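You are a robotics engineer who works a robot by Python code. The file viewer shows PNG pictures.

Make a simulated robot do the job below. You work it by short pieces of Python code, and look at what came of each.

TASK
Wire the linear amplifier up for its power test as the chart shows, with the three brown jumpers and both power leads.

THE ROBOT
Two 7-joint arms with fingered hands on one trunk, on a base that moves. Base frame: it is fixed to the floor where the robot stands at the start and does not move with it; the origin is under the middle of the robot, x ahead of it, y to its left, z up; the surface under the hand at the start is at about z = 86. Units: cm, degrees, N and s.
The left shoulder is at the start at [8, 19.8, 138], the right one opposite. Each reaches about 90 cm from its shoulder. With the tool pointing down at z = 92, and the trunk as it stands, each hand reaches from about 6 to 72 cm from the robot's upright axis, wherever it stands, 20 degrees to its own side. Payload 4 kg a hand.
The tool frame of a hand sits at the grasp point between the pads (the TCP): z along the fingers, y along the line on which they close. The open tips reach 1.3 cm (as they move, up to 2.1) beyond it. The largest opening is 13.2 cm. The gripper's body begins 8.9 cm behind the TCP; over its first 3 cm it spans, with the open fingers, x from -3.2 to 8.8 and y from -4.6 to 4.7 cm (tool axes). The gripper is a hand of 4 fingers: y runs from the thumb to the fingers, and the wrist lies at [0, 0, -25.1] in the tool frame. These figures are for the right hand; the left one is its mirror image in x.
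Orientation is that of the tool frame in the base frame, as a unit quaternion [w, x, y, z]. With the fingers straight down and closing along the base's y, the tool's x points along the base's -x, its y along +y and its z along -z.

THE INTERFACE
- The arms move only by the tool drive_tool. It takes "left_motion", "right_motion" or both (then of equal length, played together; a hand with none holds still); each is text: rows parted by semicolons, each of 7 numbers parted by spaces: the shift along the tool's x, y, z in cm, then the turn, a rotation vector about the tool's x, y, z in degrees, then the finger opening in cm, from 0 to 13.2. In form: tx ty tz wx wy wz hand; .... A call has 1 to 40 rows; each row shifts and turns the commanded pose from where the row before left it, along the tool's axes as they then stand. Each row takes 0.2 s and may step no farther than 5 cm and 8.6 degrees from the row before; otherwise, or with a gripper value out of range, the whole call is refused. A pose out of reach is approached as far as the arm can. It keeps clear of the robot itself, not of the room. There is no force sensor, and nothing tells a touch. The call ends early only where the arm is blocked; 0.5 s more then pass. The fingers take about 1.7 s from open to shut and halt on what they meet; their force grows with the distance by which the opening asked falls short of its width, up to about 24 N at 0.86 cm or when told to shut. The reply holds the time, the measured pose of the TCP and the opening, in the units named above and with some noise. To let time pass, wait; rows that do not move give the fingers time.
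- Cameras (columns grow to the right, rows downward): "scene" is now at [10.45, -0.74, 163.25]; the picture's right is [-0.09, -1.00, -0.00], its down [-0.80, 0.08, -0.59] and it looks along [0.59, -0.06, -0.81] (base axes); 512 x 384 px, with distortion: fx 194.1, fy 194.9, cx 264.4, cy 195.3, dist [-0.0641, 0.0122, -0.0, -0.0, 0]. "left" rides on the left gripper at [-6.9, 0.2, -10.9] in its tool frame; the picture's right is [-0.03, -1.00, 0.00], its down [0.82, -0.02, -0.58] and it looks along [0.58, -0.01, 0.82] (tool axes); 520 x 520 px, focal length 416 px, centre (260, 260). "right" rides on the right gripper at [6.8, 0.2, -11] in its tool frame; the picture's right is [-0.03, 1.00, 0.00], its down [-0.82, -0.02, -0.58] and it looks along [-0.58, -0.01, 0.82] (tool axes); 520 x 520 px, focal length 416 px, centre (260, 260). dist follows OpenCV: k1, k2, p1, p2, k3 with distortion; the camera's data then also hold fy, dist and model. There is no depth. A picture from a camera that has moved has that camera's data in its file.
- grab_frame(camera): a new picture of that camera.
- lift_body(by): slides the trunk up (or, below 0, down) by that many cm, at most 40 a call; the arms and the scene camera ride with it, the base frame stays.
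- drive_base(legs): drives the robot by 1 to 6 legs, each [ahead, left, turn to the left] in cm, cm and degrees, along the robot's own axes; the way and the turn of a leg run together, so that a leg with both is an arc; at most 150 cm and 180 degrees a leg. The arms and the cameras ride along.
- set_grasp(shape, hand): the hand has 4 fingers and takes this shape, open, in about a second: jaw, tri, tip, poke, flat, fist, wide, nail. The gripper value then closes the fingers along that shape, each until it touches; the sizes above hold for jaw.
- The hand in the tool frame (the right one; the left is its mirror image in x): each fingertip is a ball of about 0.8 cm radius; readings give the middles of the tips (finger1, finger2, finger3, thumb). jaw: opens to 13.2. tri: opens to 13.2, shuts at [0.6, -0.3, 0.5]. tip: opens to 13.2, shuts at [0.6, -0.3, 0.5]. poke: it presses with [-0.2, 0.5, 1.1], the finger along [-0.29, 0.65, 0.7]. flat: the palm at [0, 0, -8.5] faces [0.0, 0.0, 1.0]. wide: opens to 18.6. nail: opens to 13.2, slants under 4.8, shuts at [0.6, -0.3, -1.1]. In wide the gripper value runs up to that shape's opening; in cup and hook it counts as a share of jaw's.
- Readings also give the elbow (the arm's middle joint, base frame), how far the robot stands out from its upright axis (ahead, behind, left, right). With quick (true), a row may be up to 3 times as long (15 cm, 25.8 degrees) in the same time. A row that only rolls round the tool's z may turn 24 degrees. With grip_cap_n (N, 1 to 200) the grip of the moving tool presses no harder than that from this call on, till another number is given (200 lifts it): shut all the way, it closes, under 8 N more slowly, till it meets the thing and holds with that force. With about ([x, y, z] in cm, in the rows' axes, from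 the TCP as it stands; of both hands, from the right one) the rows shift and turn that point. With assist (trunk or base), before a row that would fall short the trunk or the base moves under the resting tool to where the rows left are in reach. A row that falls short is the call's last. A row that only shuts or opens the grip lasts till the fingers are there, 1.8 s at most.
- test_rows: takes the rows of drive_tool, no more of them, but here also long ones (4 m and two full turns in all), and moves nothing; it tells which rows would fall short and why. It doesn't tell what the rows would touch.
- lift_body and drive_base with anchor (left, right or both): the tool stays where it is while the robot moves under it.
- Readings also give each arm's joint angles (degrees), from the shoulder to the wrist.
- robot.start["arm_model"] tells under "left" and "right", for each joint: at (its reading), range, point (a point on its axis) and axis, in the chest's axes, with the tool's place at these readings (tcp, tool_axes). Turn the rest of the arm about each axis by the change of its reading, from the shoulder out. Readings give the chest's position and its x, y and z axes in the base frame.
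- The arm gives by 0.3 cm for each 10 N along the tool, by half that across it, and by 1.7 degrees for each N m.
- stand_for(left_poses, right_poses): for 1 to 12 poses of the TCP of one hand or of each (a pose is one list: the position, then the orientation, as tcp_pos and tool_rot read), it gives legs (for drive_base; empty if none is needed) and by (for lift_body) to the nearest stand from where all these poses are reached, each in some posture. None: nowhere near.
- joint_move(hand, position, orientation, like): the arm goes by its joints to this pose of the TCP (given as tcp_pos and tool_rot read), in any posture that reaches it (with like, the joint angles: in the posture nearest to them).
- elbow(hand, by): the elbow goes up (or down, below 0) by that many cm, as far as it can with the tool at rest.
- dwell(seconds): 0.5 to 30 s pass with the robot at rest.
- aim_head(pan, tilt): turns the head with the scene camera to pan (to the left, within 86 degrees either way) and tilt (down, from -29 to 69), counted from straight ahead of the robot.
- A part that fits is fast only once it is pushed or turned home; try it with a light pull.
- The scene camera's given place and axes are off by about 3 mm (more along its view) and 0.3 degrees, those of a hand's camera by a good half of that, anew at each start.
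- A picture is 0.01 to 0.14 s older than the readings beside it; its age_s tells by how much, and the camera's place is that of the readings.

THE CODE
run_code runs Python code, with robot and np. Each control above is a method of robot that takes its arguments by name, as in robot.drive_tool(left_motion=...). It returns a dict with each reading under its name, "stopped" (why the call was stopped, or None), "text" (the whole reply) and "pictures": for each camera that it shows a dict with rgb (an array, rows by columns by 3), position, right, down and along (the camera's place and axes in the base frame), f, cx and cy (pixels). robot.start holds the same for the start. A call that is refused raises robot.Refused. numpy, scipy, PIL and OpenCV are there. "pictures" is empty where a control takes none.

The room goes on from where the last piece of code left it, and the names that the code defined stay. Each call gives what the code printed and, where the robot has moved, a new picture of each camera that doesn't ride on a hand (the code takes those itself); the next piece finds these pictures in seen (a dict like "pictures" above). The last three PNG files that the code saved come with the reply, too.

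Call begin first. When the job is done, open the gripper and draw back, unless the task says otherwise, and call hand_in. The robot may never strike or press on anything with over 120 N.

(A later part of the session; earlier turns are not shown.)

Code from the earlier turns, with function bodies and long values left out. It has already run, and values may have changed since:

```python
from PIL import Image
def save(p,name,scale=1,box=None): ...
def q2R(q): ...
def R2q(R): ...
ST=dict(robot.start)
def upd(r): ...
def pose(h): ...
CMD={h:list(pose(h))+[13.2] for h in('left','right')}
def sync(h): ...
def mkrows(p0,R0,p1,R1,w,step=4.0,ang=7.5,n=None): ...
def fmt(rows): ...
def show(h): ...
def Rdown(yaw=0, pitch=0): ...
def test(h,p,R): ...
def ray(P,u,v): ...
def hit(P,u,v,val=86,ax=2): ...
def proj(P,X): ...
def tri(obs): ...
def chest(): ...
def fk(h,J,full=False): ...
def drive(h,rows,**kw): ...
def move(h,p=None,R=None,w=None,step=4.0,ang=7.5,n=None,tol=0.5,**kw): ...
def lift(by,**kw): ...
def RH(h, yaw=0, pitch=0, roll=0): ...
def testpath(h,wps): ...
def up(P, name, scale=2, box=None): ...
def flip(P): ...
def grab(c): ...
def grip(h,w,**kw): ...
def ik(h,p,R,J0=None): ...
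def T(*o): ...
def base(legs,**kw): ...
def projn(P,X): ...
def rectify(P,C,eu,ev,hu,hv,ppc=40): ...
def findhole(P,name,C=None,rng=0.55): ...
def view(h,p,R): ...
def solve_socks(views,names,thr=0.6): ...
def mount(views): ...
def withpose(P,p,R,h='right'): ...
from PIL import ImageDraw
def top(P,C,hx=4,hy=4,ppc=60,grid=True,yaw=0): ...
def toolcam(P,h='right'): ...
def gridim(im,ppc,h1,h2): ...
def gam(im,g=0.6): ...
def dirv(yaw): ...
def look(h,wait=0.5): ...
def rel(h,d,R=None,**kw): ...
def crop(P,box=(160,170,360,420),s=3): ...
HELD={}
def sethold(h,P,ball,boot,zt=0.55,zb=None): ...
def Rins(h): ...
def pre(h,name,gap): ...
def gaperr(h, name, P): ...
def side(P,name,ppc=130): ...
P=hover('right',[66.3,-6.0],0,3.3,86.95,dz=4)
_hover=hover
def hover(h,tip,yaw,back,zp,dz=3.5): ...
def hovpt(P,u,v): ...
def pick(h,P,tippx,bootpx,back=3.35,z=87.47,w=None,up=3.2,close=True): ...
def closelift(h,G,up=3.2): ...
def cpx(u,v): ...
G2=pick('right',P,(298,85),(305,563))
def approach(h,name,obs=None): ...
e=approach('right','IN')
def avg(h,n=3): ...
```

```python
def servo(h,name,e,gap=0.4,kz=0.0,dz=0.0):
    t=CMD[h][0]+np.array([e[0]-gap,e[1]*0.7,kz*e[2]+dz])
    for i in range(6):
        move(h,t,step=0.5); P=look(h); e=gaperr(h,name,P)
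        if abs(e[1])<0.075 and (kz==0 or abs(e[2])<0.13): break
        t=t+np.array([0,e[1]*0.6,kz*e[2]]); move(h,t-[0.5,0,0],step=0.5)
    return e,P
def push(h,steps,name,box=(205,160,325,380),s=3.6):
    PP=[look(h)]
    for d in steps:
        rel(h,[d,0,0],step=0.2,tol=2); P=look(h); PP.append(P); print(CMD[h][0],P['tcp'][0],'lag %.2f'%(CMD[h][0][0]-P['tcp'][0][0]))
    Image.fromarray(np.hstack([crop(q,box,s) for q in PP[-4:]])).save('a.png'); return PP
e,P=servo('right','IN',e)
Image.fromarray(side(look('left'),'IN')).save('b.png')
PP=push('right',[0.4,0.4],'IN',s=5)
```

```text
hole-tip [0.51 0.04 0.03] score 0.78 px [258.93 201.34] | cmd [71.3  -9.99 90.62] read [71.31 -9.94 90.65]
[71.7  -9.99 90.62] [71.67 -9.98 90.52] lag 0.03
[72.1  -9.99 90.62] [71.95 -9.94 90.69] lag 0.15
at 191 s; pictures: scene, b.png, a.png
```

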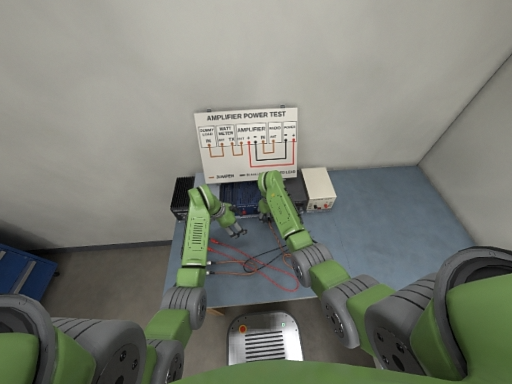

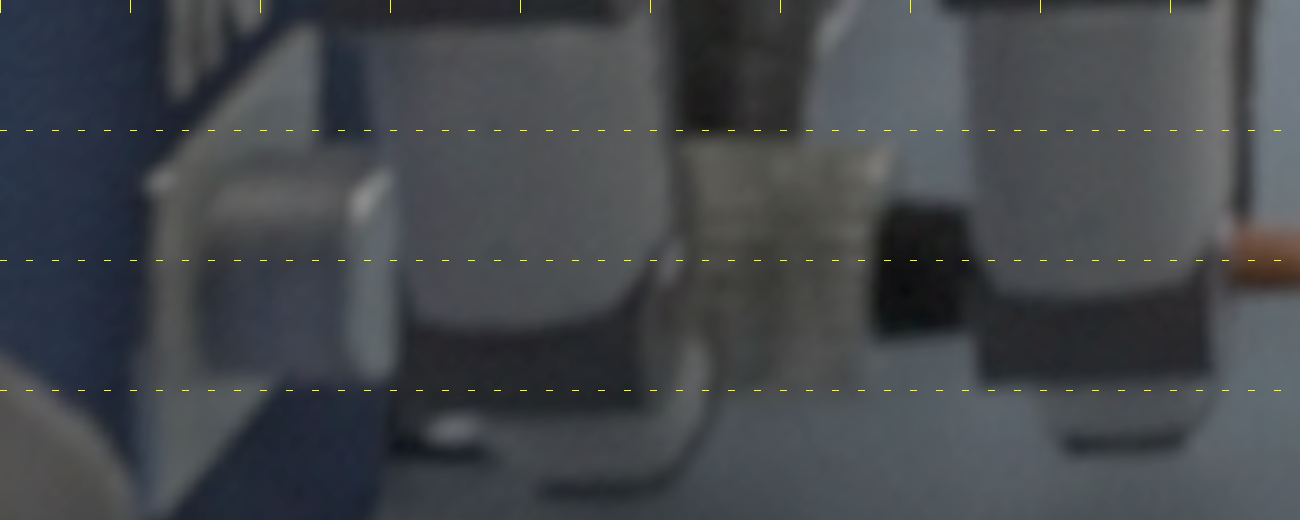

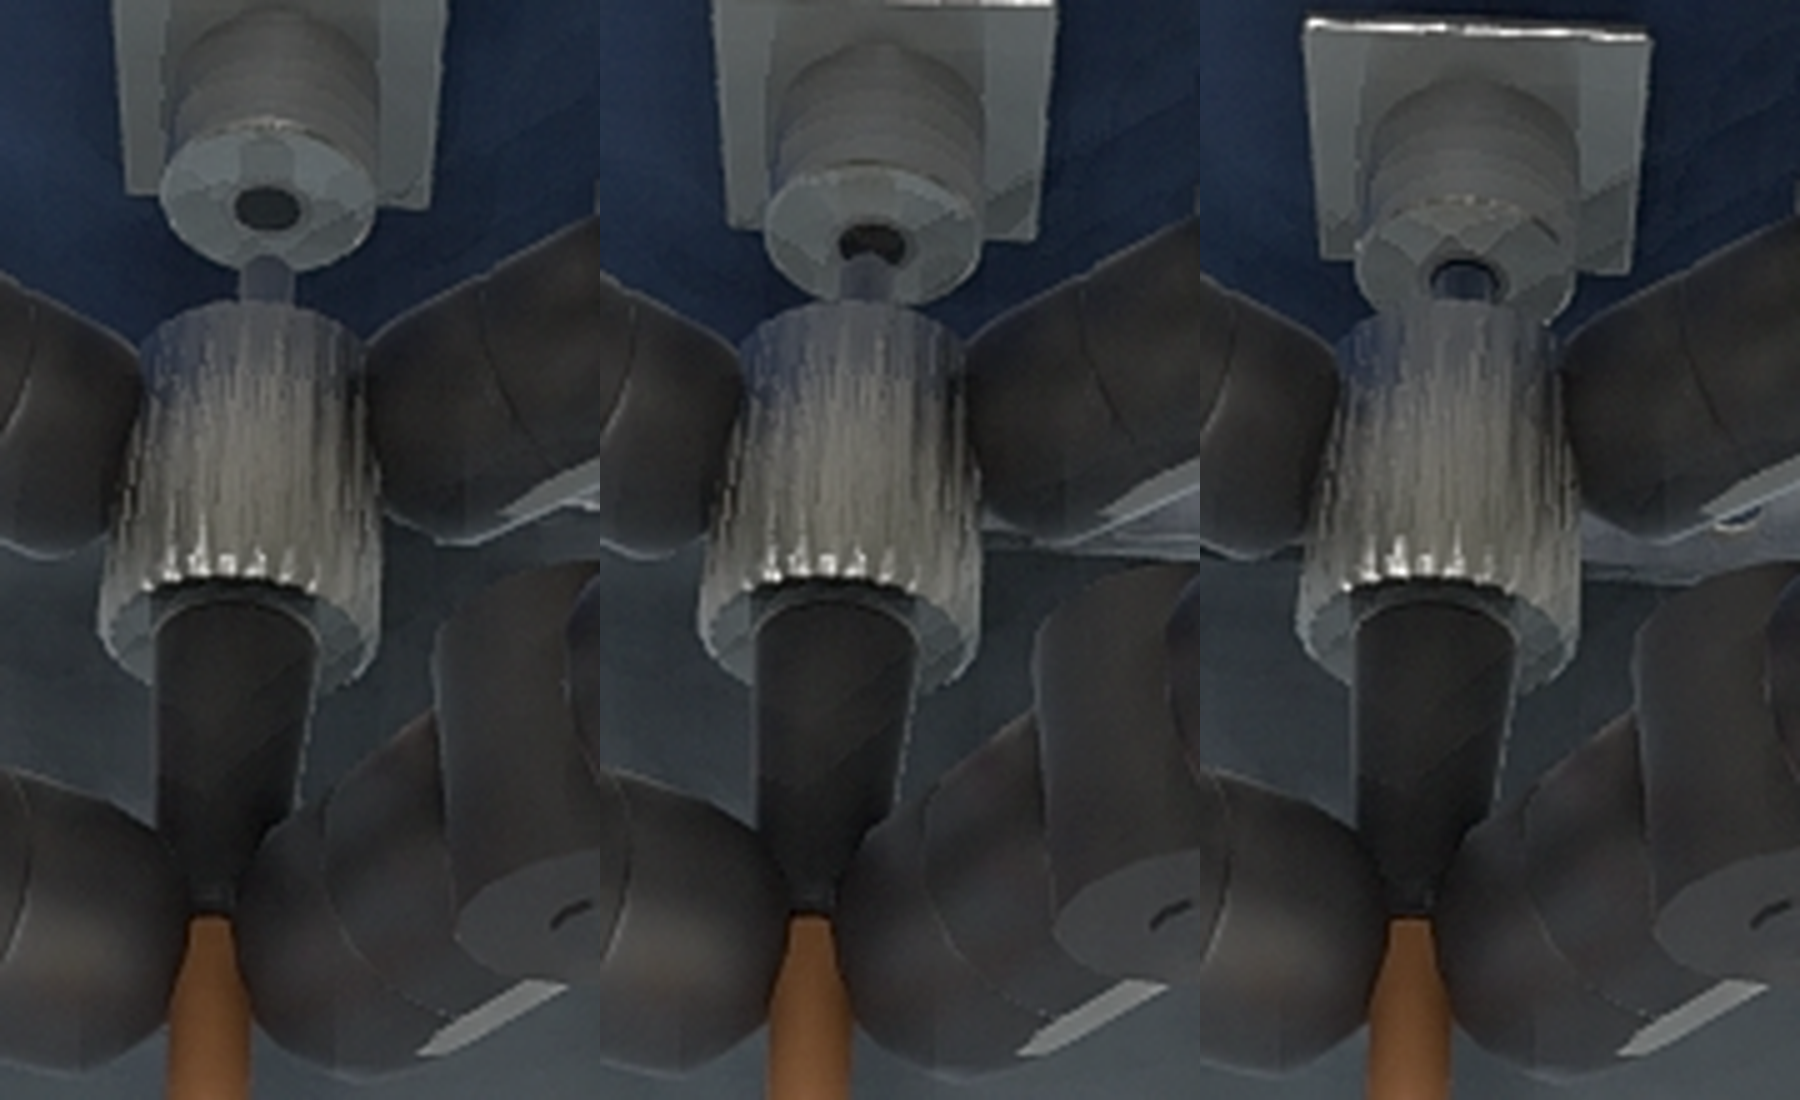

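```python
PP=push('right',[0.6,0.5,0.5,0.3],'IN'); Image.fromarray(side(look('left'),'IN')).save('b.png')
```

```text
[72.7  -9.99 90.62] [72.35 -9.99 90.62] lag 0.35
[73.2  -9.99 90.62] [72.72 -9.99 90.75] lag 0.48
[73.7  -9.99 90.62] [73.01 -9.95 90.61] lag 0.69
[74.   -9.99 90.62] [73.04 -9.96 90.61] lag 0.96
at 197 s; pictures: scene, a.png, b.png
```

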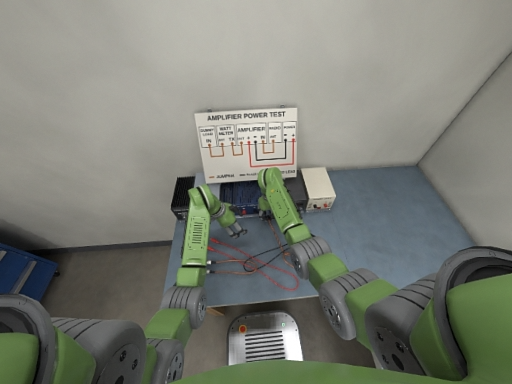

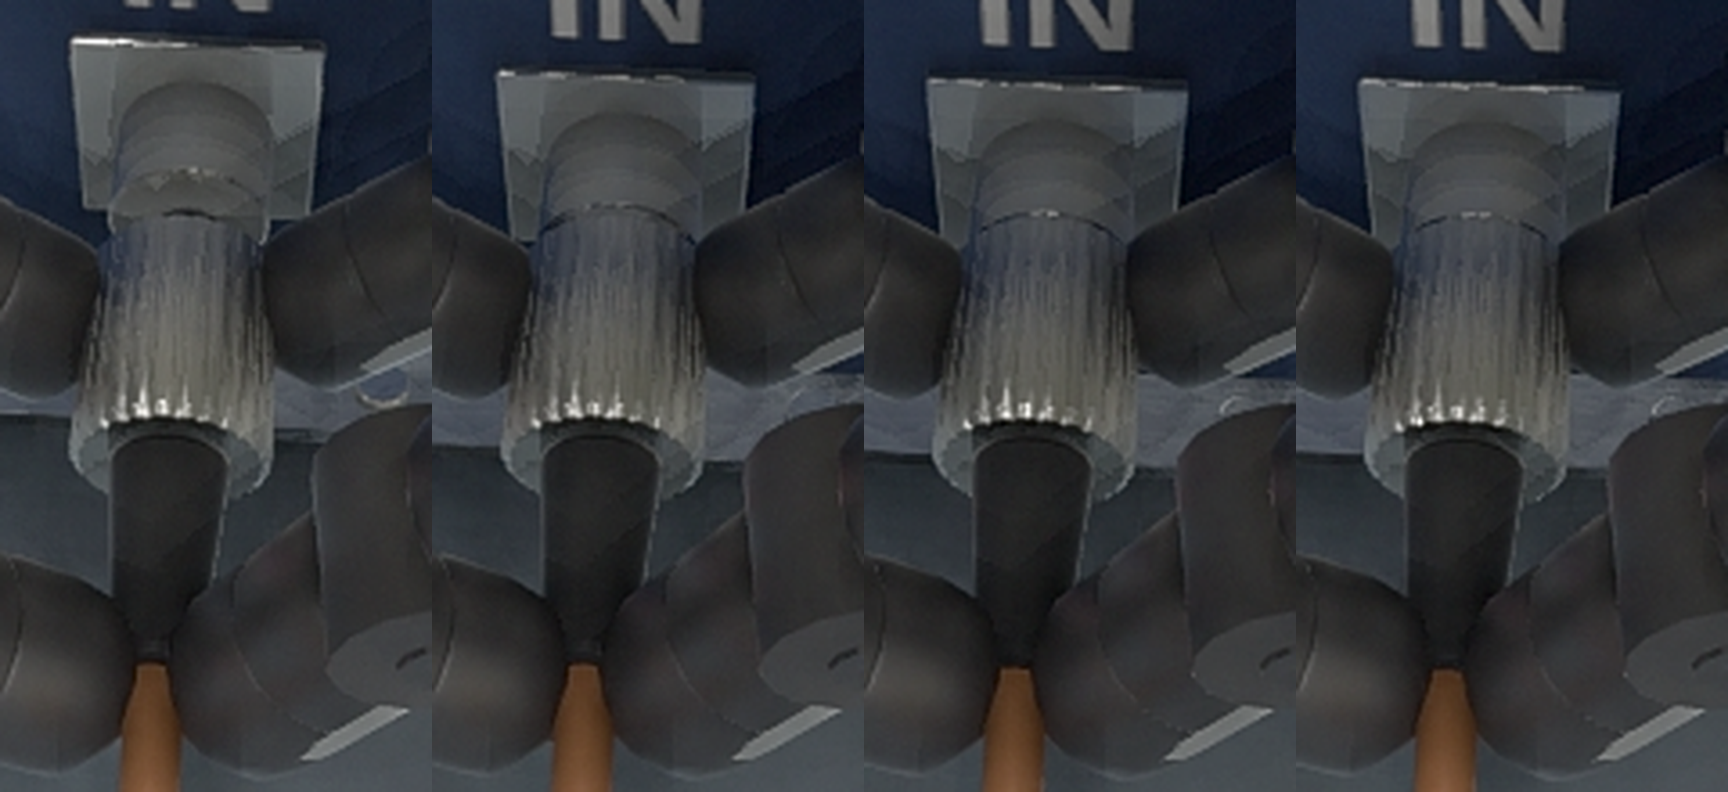

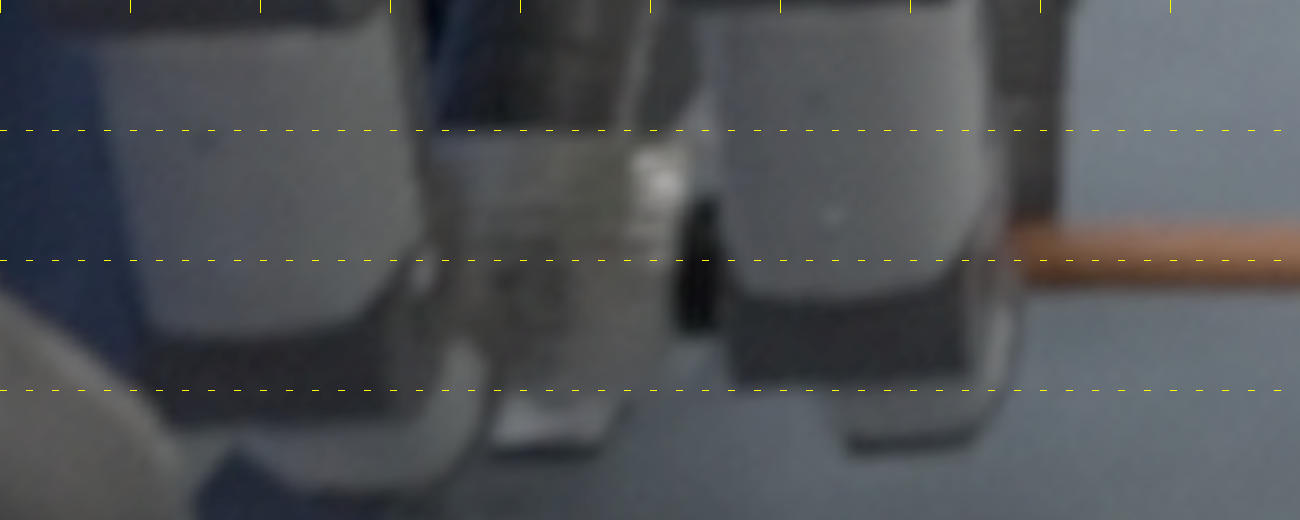

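```python
def release(h,name,obs=None,w=2.6,pull=True):
    p=CMD[h][0].copy(); p[0]=pose(h)[0][0]+0.2; move(h,p,step=0.3,tol=2)
    ims=[]
    if obs: ims.append(side(look(obs),name,100))
    if pull:
        grip(h,0,grip_cap_n=2); rel(h,[-0.55,0,0],step=0.2,tol=2)
    grip(h,w,grip_cap_n=200); rel(h,[-0.3,0,0.3],step=0.5); rel(h,[-0.5,0,4],step=1.5)
    if obs: ims.append(side(look(obs),name,100)); Image.fromarray(np.vstack(ims)).save('b.png')
    return look(h)
r2=release('right','IN','left')
move('left',[66,7,101]); move('left',[60,38,106],RH('left',-30,15))
move('right',[60,-18,103],RH('right',0,0)); grip('right',13.2); move('right',[52,-18,103])
P=look('right'); save(P,'a.png',2)
```

```text
err [-0.2   0.38 -0.31] 0.2
  err [0.35 0.23 0.31] 0.2
at 212 s; pictures: scene, b.png, a.png
```

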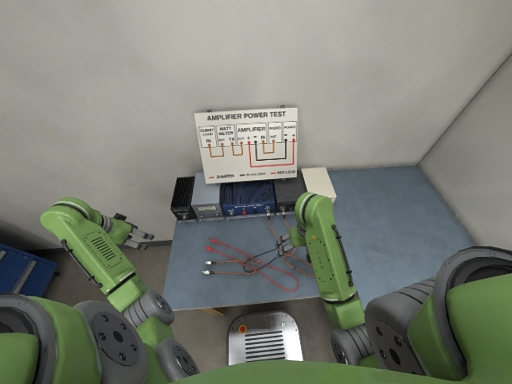

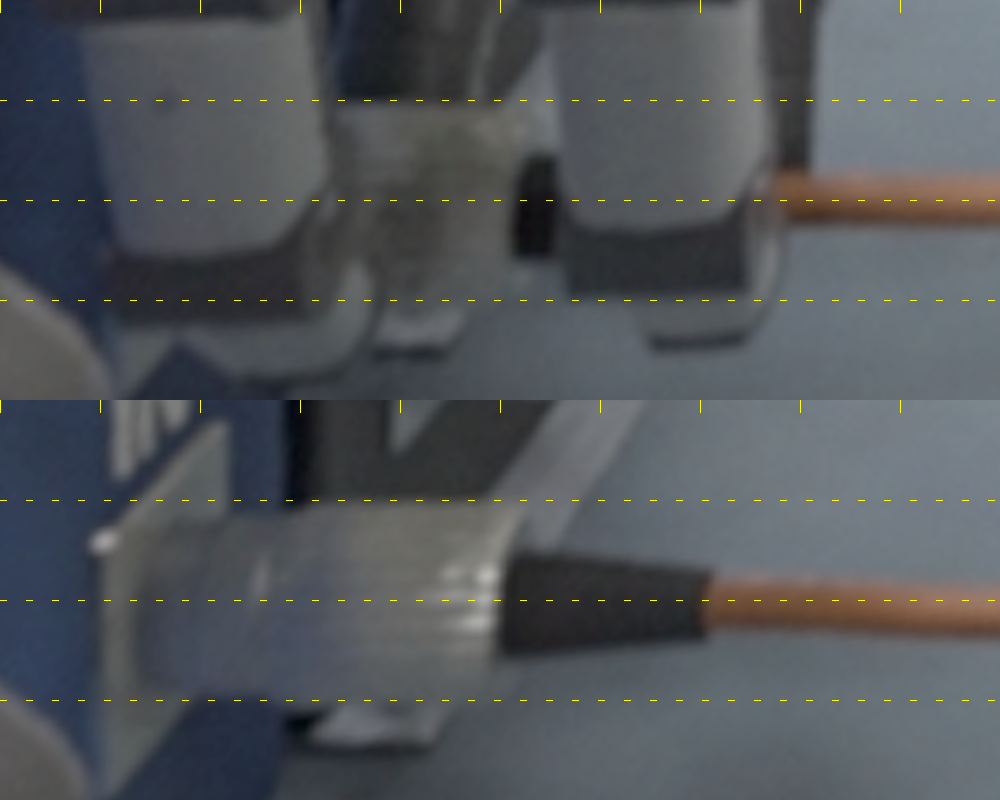

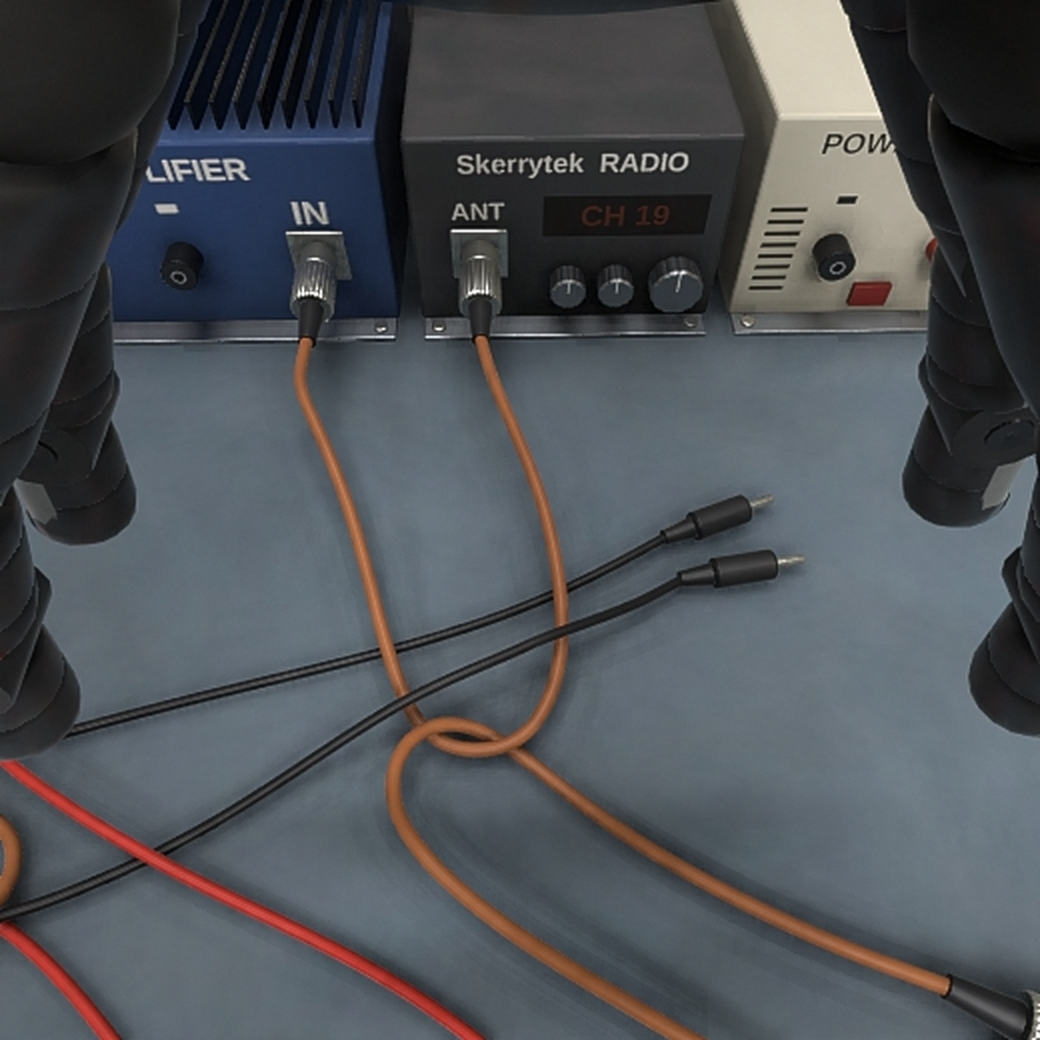

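```python
def plugpose(P,tip,boot,z,s=2):
    a=hit(P,tip[0]/s,tip[1]/s,z); b=hit(P,boot[0]/s,boot[1]/s,z); yaw=np.degrees(np.arctan2(a[1]-b[1],a[0]-b[0])); print('tip',a,'yaw %.1f len %.2f'%(yaw,np.linalg.norm(a-b))); return a,yaw
t2,y2=plugpose(P,(773,498),(663,537),86.65)
t1,y1=plugpose(P,(803,559),(680,577),86.65)
grip('right',2.0)
move('right',[t1[0],t1[1]+3.3,97],RH('right',y1))
P=hover('right',t1,y1,3.2,86.65); show('right')
```

```text
tip [ 65.13 -28.8   86.65] yaw -69.1 len 5.09
tip [ 62.14 -29.37  86.65] yaw -81.9 len 4.96
read-cmd [ 0.19 -0.03 -0.16] 1.87
right p [ 61.88 -26.24  90.49] x [-0.14  0.99 -0.  ] y [0.99 0.14 0.  ] z [ 0. -0. -1.] w 1.87 J [5.9, -10.2, 30.3, 83.2, 133.3, 129.5, 119.5] t 218.9
at 219 s; pictures: scene, a.png
```

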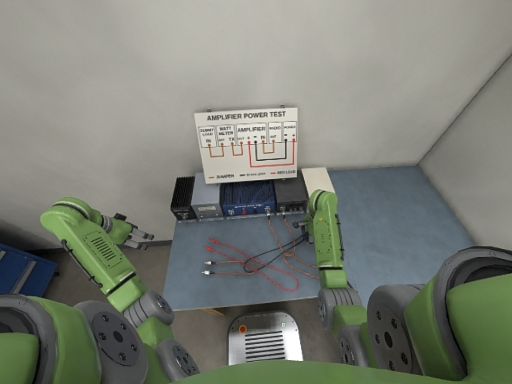

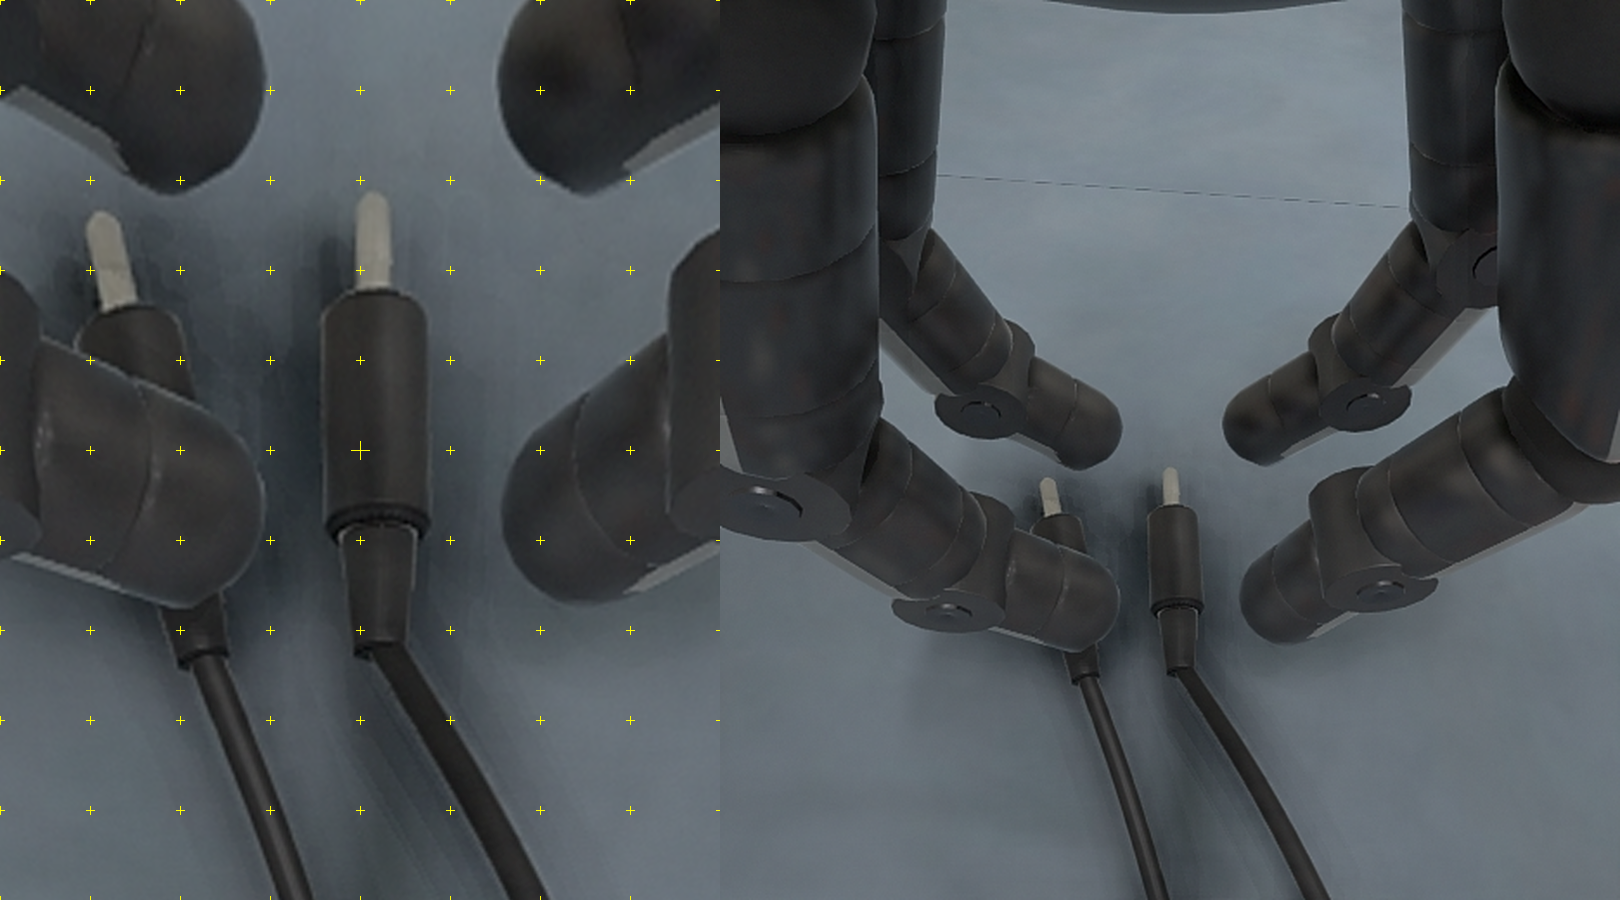

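```python
a=hovpt(P,373,191); b=hovpt(P,381,650); yaw=np.degrees(np.arctan2(a[1]-b[1],a[0]-b[0])); print(a,yaw)
off=CMD['right'][0]-P['tcp'][0]; t=a-3.3*dirv(yaw)+0.5*off; L=dirv(yaw+90)
def at(t,z): return np.array([t[0],t[1],z])
move('right',at(t-0.72*L,89.2),RH('right',yaw+4),w=2.4,step=1.5); Q0=look('right')
move('right',at(t-0.72*L,87.65),step=0.4); Q1=look('right'); print(Q1['tcp'][0])
Image.fromarray(np.hstack([crop(q,(130,170,390,430),3.4) for q in (Q0,Q1)])).save('a.png')
```

```text
[ 61.98 -29.27  86.65] -80.86948379118813
[ 60.72 -26.25  87.71]
at 222 s; pictures: scene, a.png
```

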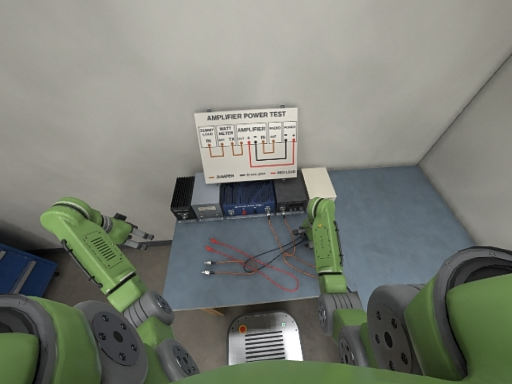

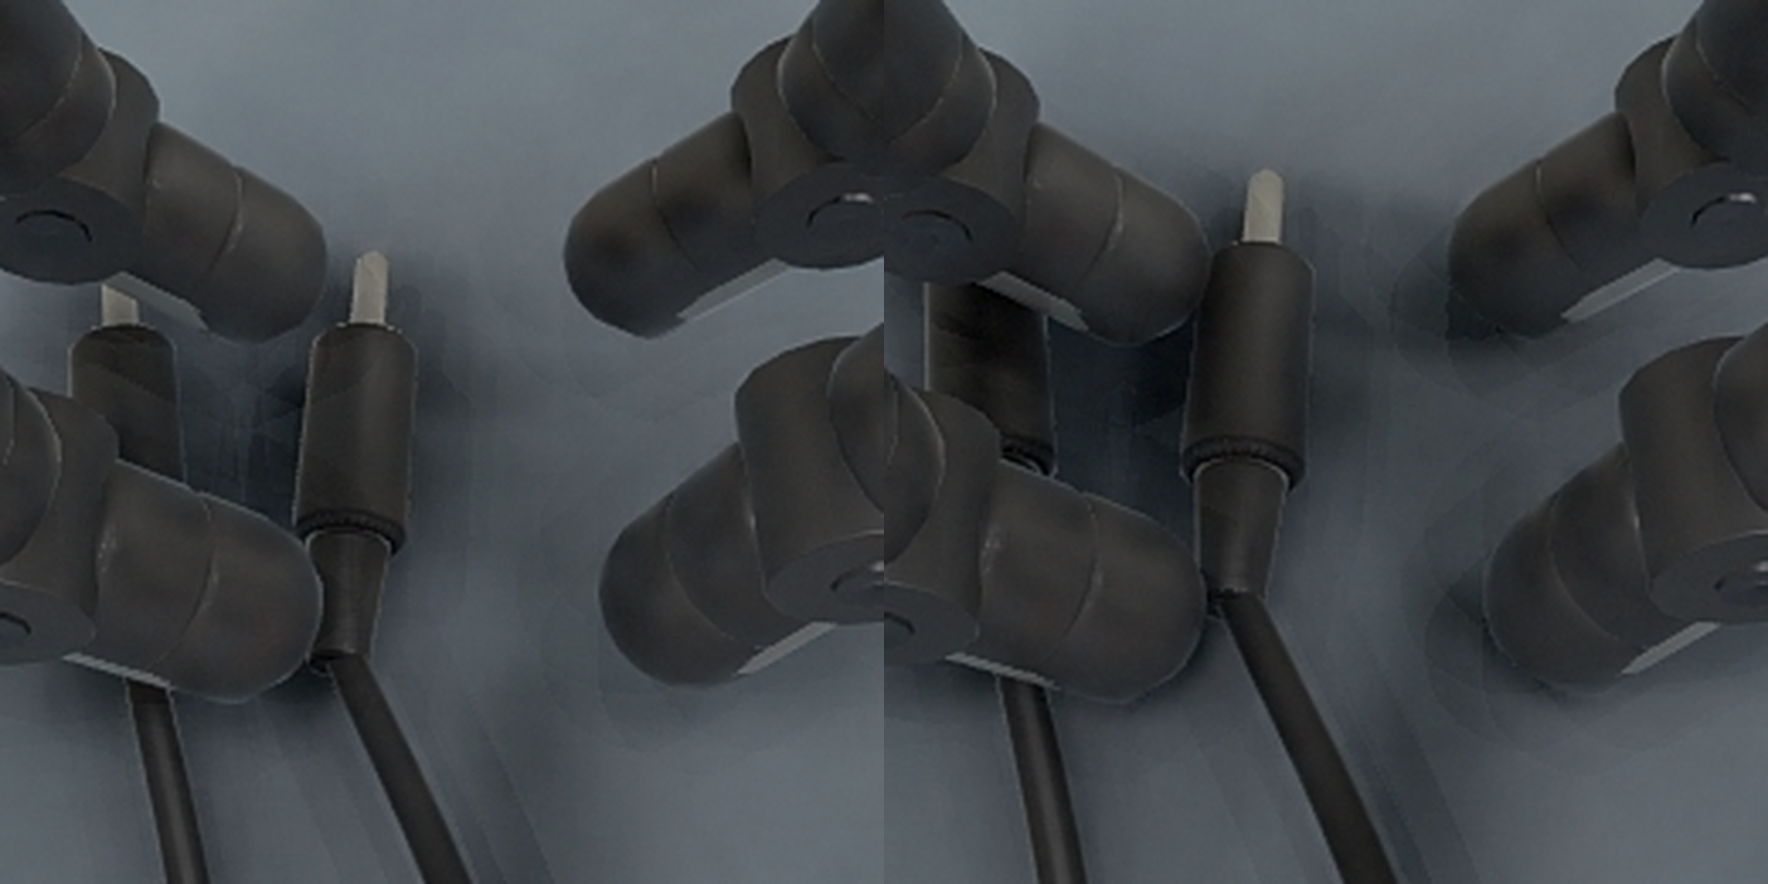

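```python
C=toolcam(Q1); print(hit(C,242.4,219.4,0.9),hit(C,(1236-884)/3.4+130,605/3.4+170,0.9))
move('right',at(t+0.45*L,87.65),RH('right',yaw),step=0.3)
move('right',at(t-0.1*dirv(yaw),87.65),w=1.8,step=0.5); move('right',at(t-0.1*dirv(yaw),87.38),step=0.3)
G=look('right'); print(G['tcp'][0]); Image.fromarray(crop(G,(130,170,390,430),3.4)).save('a.png')
```

```text
[-3.5   0.56  0.9 ] [1.64 0.84 0.9 ]
[ 61.35 -25.92  87.46]
at 225 s; pictures: scene, a.png
```

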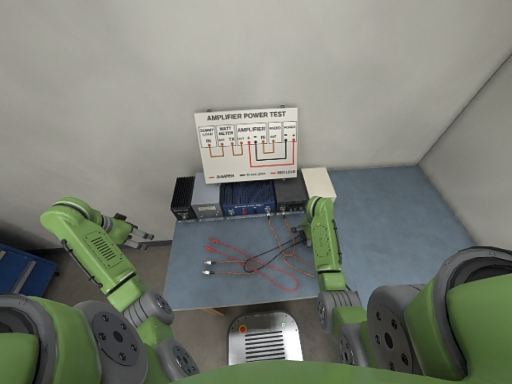

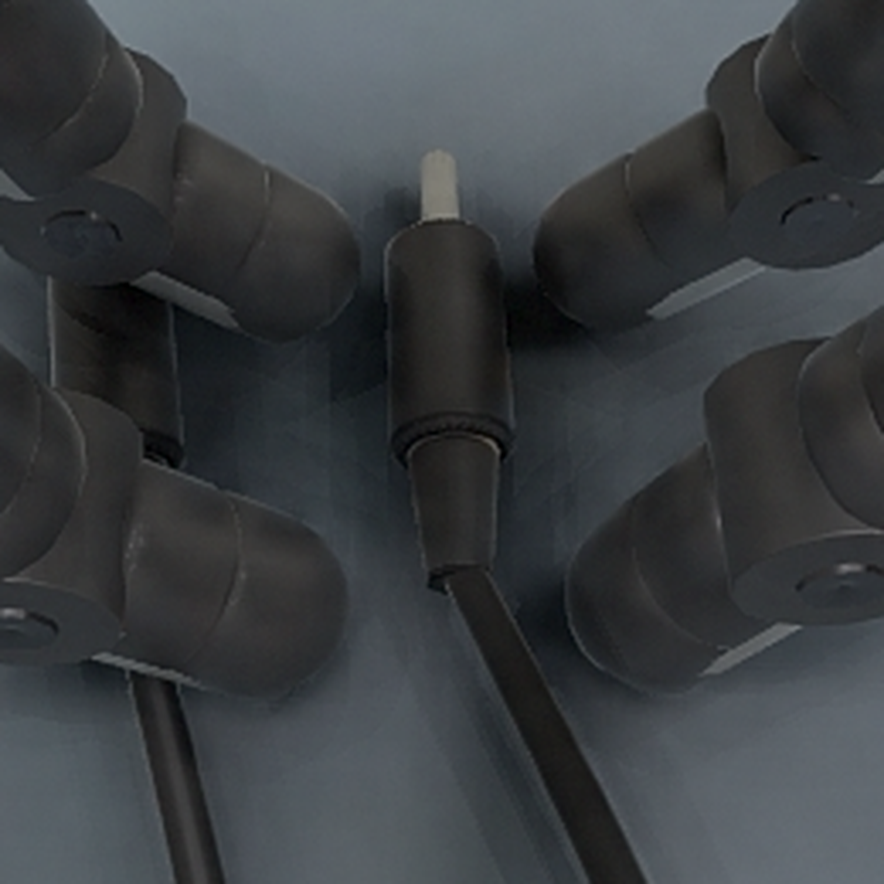

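```python
rel('right',0.22*dirv(yaw),step=0.3); G=look('right'); G2=closelift('right',G,up=3.5)
```

```text
0.14 [[1.82, 0.9, 0.51], [-1.77, 1.01, 0.56], [-1.84, -1.16, 0.46], [1.83, -0.8, 0.59]]
at 230 s; pictures: scene, a.png
```

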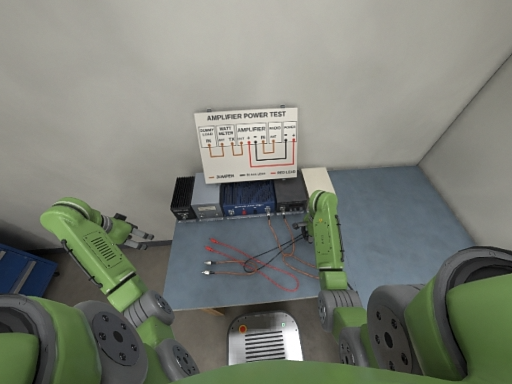

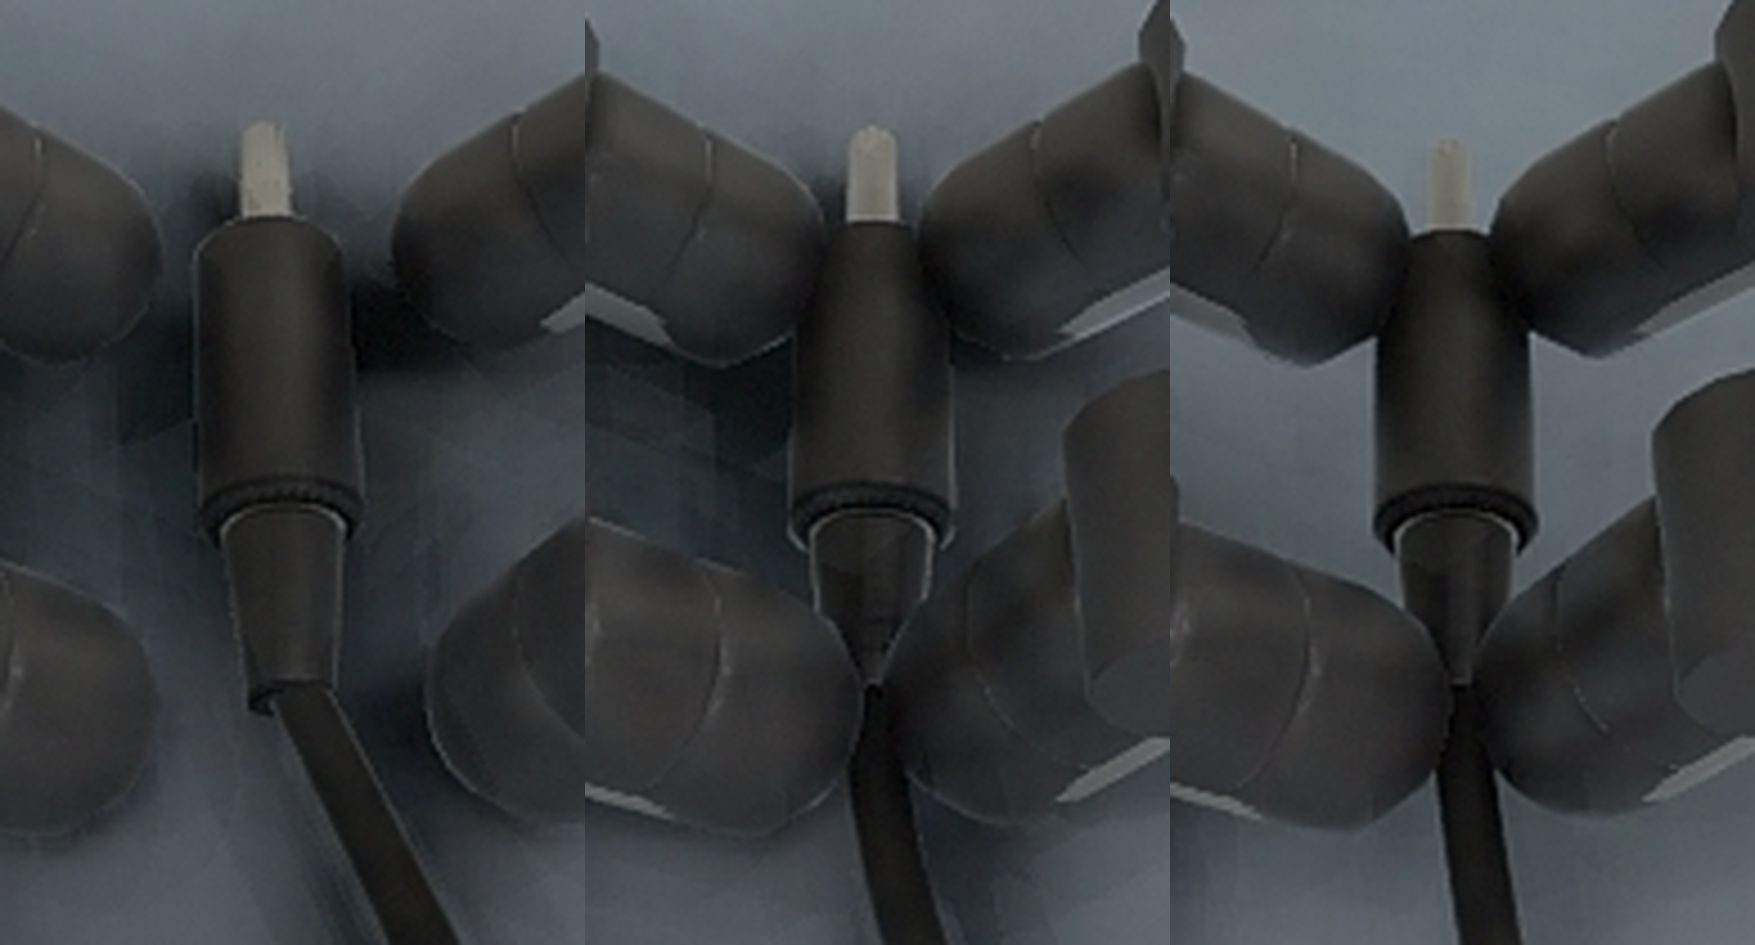

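```python
move('right',[61,-23,96],RH('right',-62),step=2); move('right',[63.5,-15,97],RH('right',-35),step=2); move('right',[66,-6,96],RH('right',-5),step=2); move('right',[67.5,-3.6,91.5],RH('right',0),step=2)
G2=look('right'); Image.fromarray(np.hstack([np.zeros((945,1170,3),np.uint8),crop(G2,(200,190,330,400),4.5)])).save('a.png')
move('left',[64,16,101],RH('left',-70,20)); move('left',[67.5,9.5,95],RH('left',-80,23))
Lp=avg('left'); save(Lp,'b.png',2)
def sideat(P,C,ppc=130,hx=5):
    im=gam(rectify(P,C,[-1,0,0],[0,0,-1],hx,2,ppc),0.6); return gridim(im,ppc,hx,2)
Image.fromarray(sideat(Lp,CMD['right'][0]-[0,0,0.6])).save('c.png')
```

```text
at 240 s; pictures: scene, a.png, b.png, c.png
```

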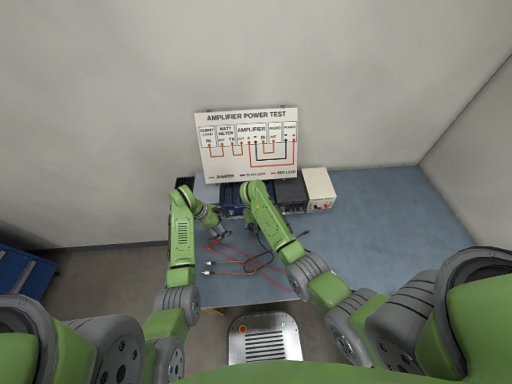

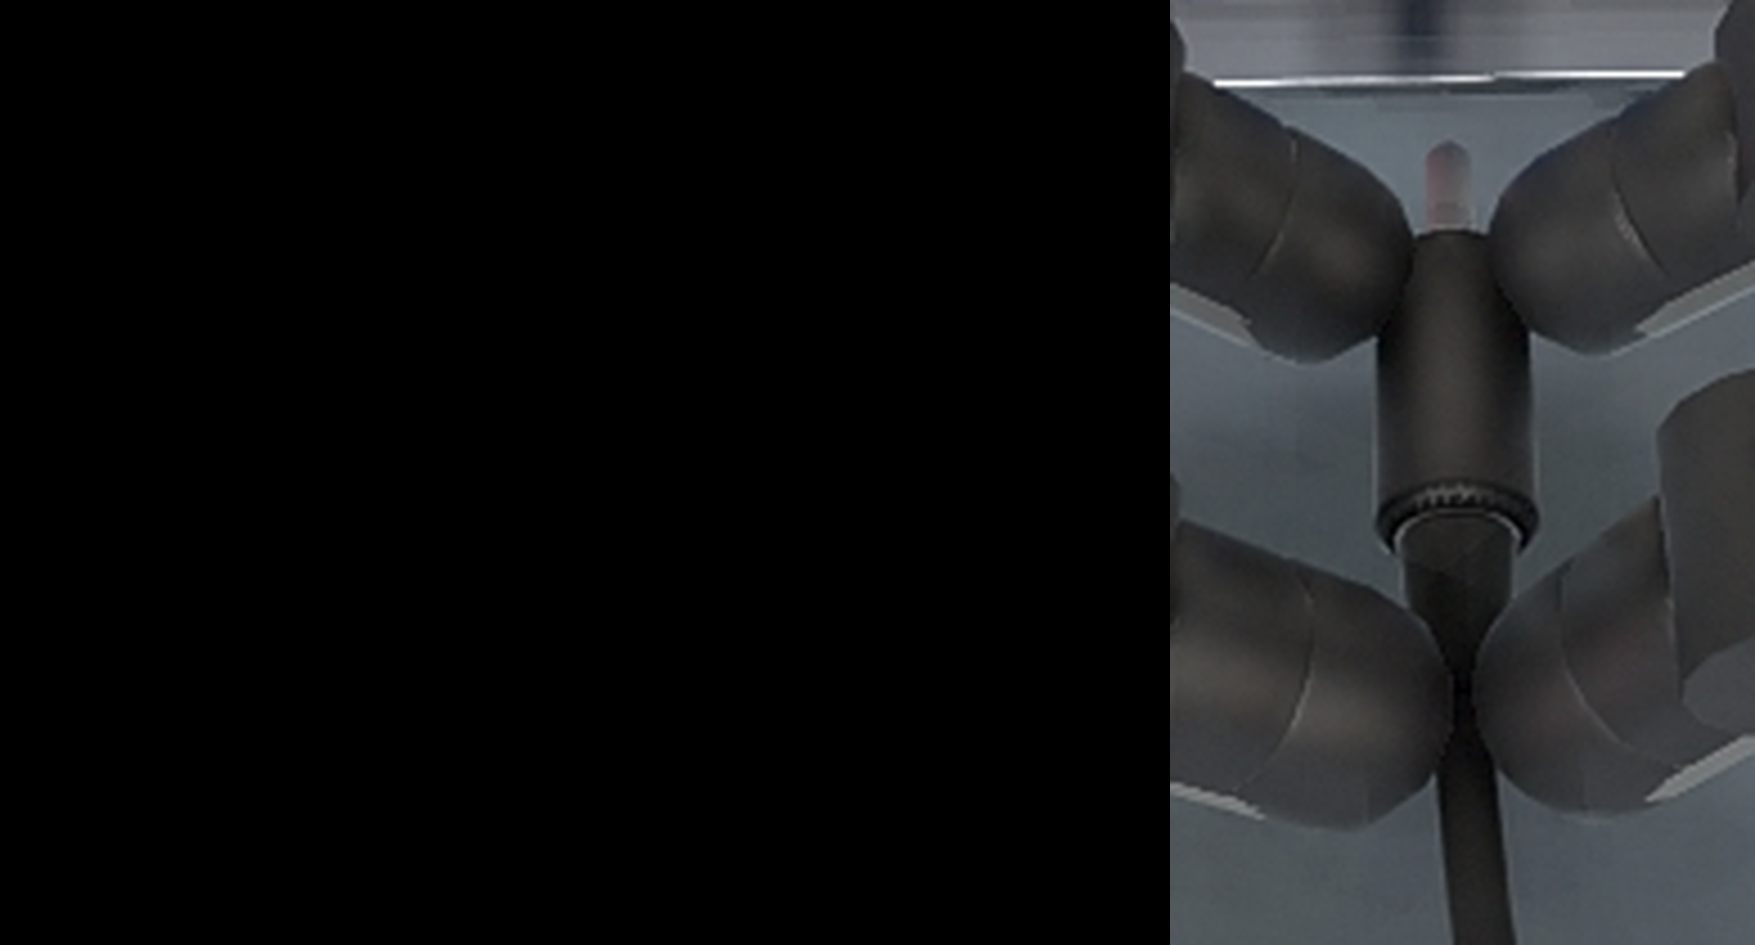

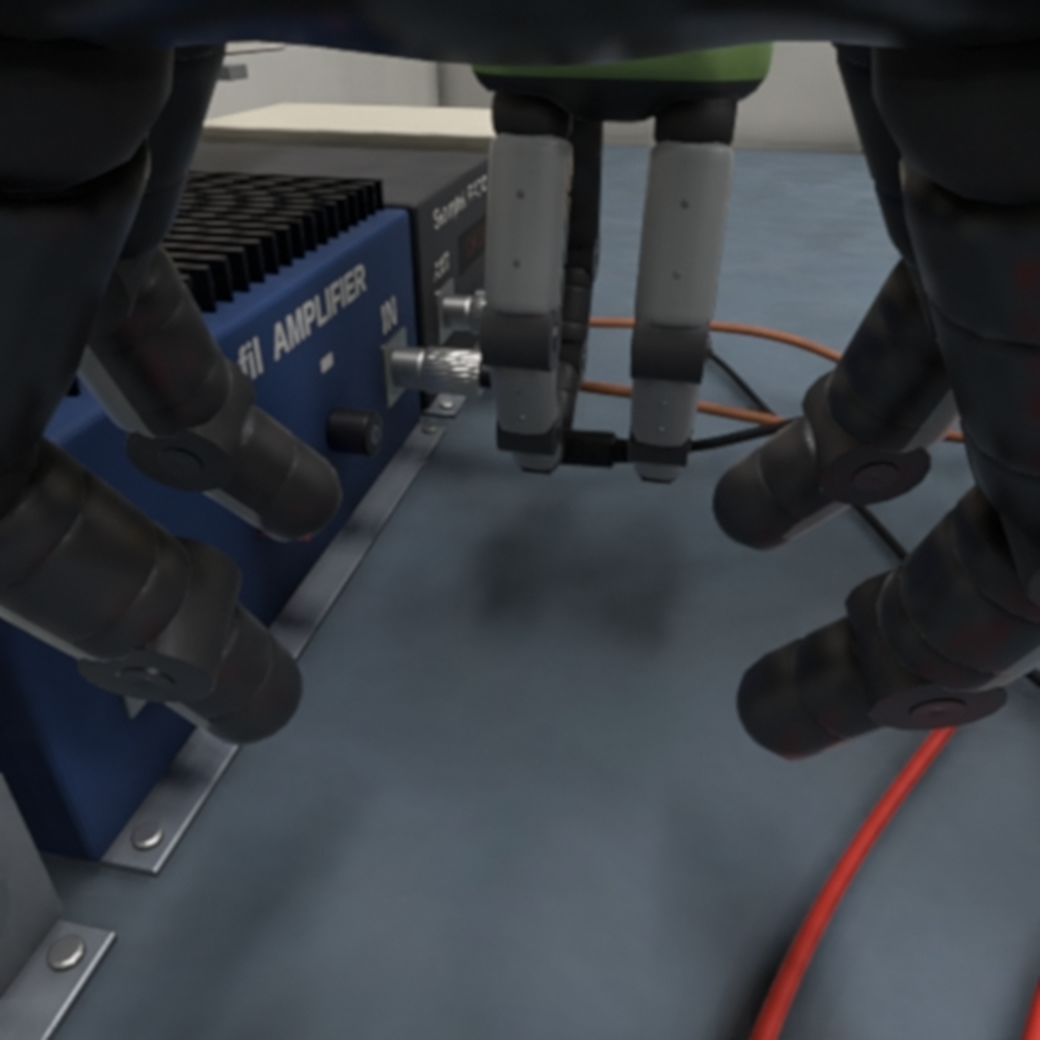

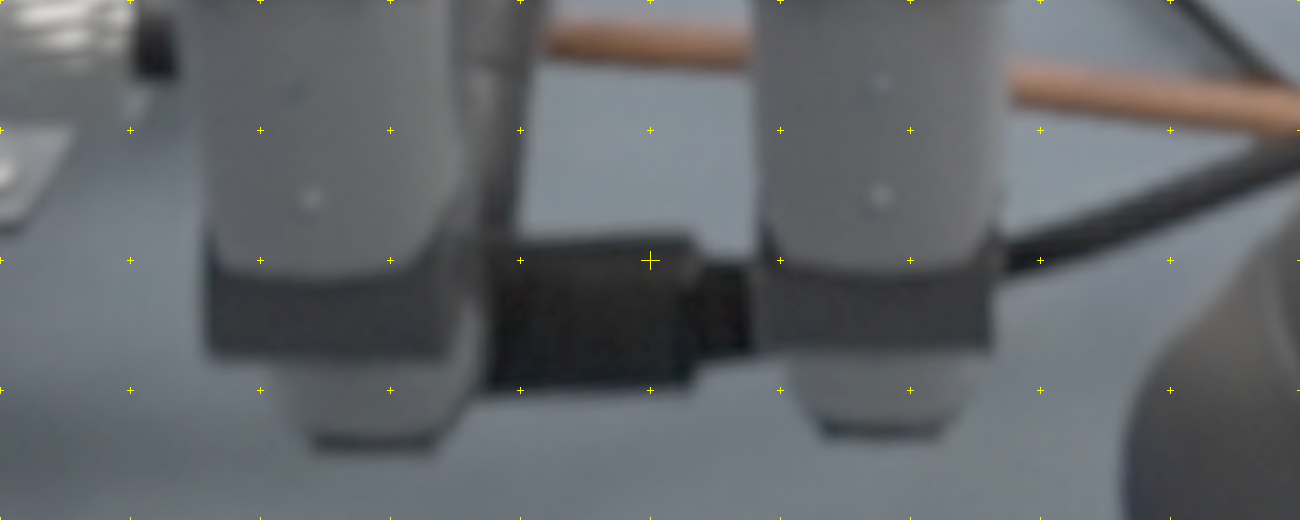

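```python
sethold('right',G2,cpx(1448,164),cpx(1462,697),0.97,0.74)
e=approach('right','A-')
Image.fromarray(side(avg('left'),'A-')).save('b.png')
```

```text
tip [-3.4  -0.16  0.98] dir [-1.   -0.01  0.05] len 5.037725939763928
hole-tip [ 2.24 -0.13  0.26] score 0.79 px [263.8 177.6] | cmd [69.46 -3.53 91.04] read [69.4  -3.39 90.89]
hole-tip [1.14 0.08 0.18] score 0.80 px [258.97 197.94] | cmd [70.66 -3.67 91.04] read [70.69 -3.55 90.95]
at 245 s; pictures: scene, a.png, b.png
```

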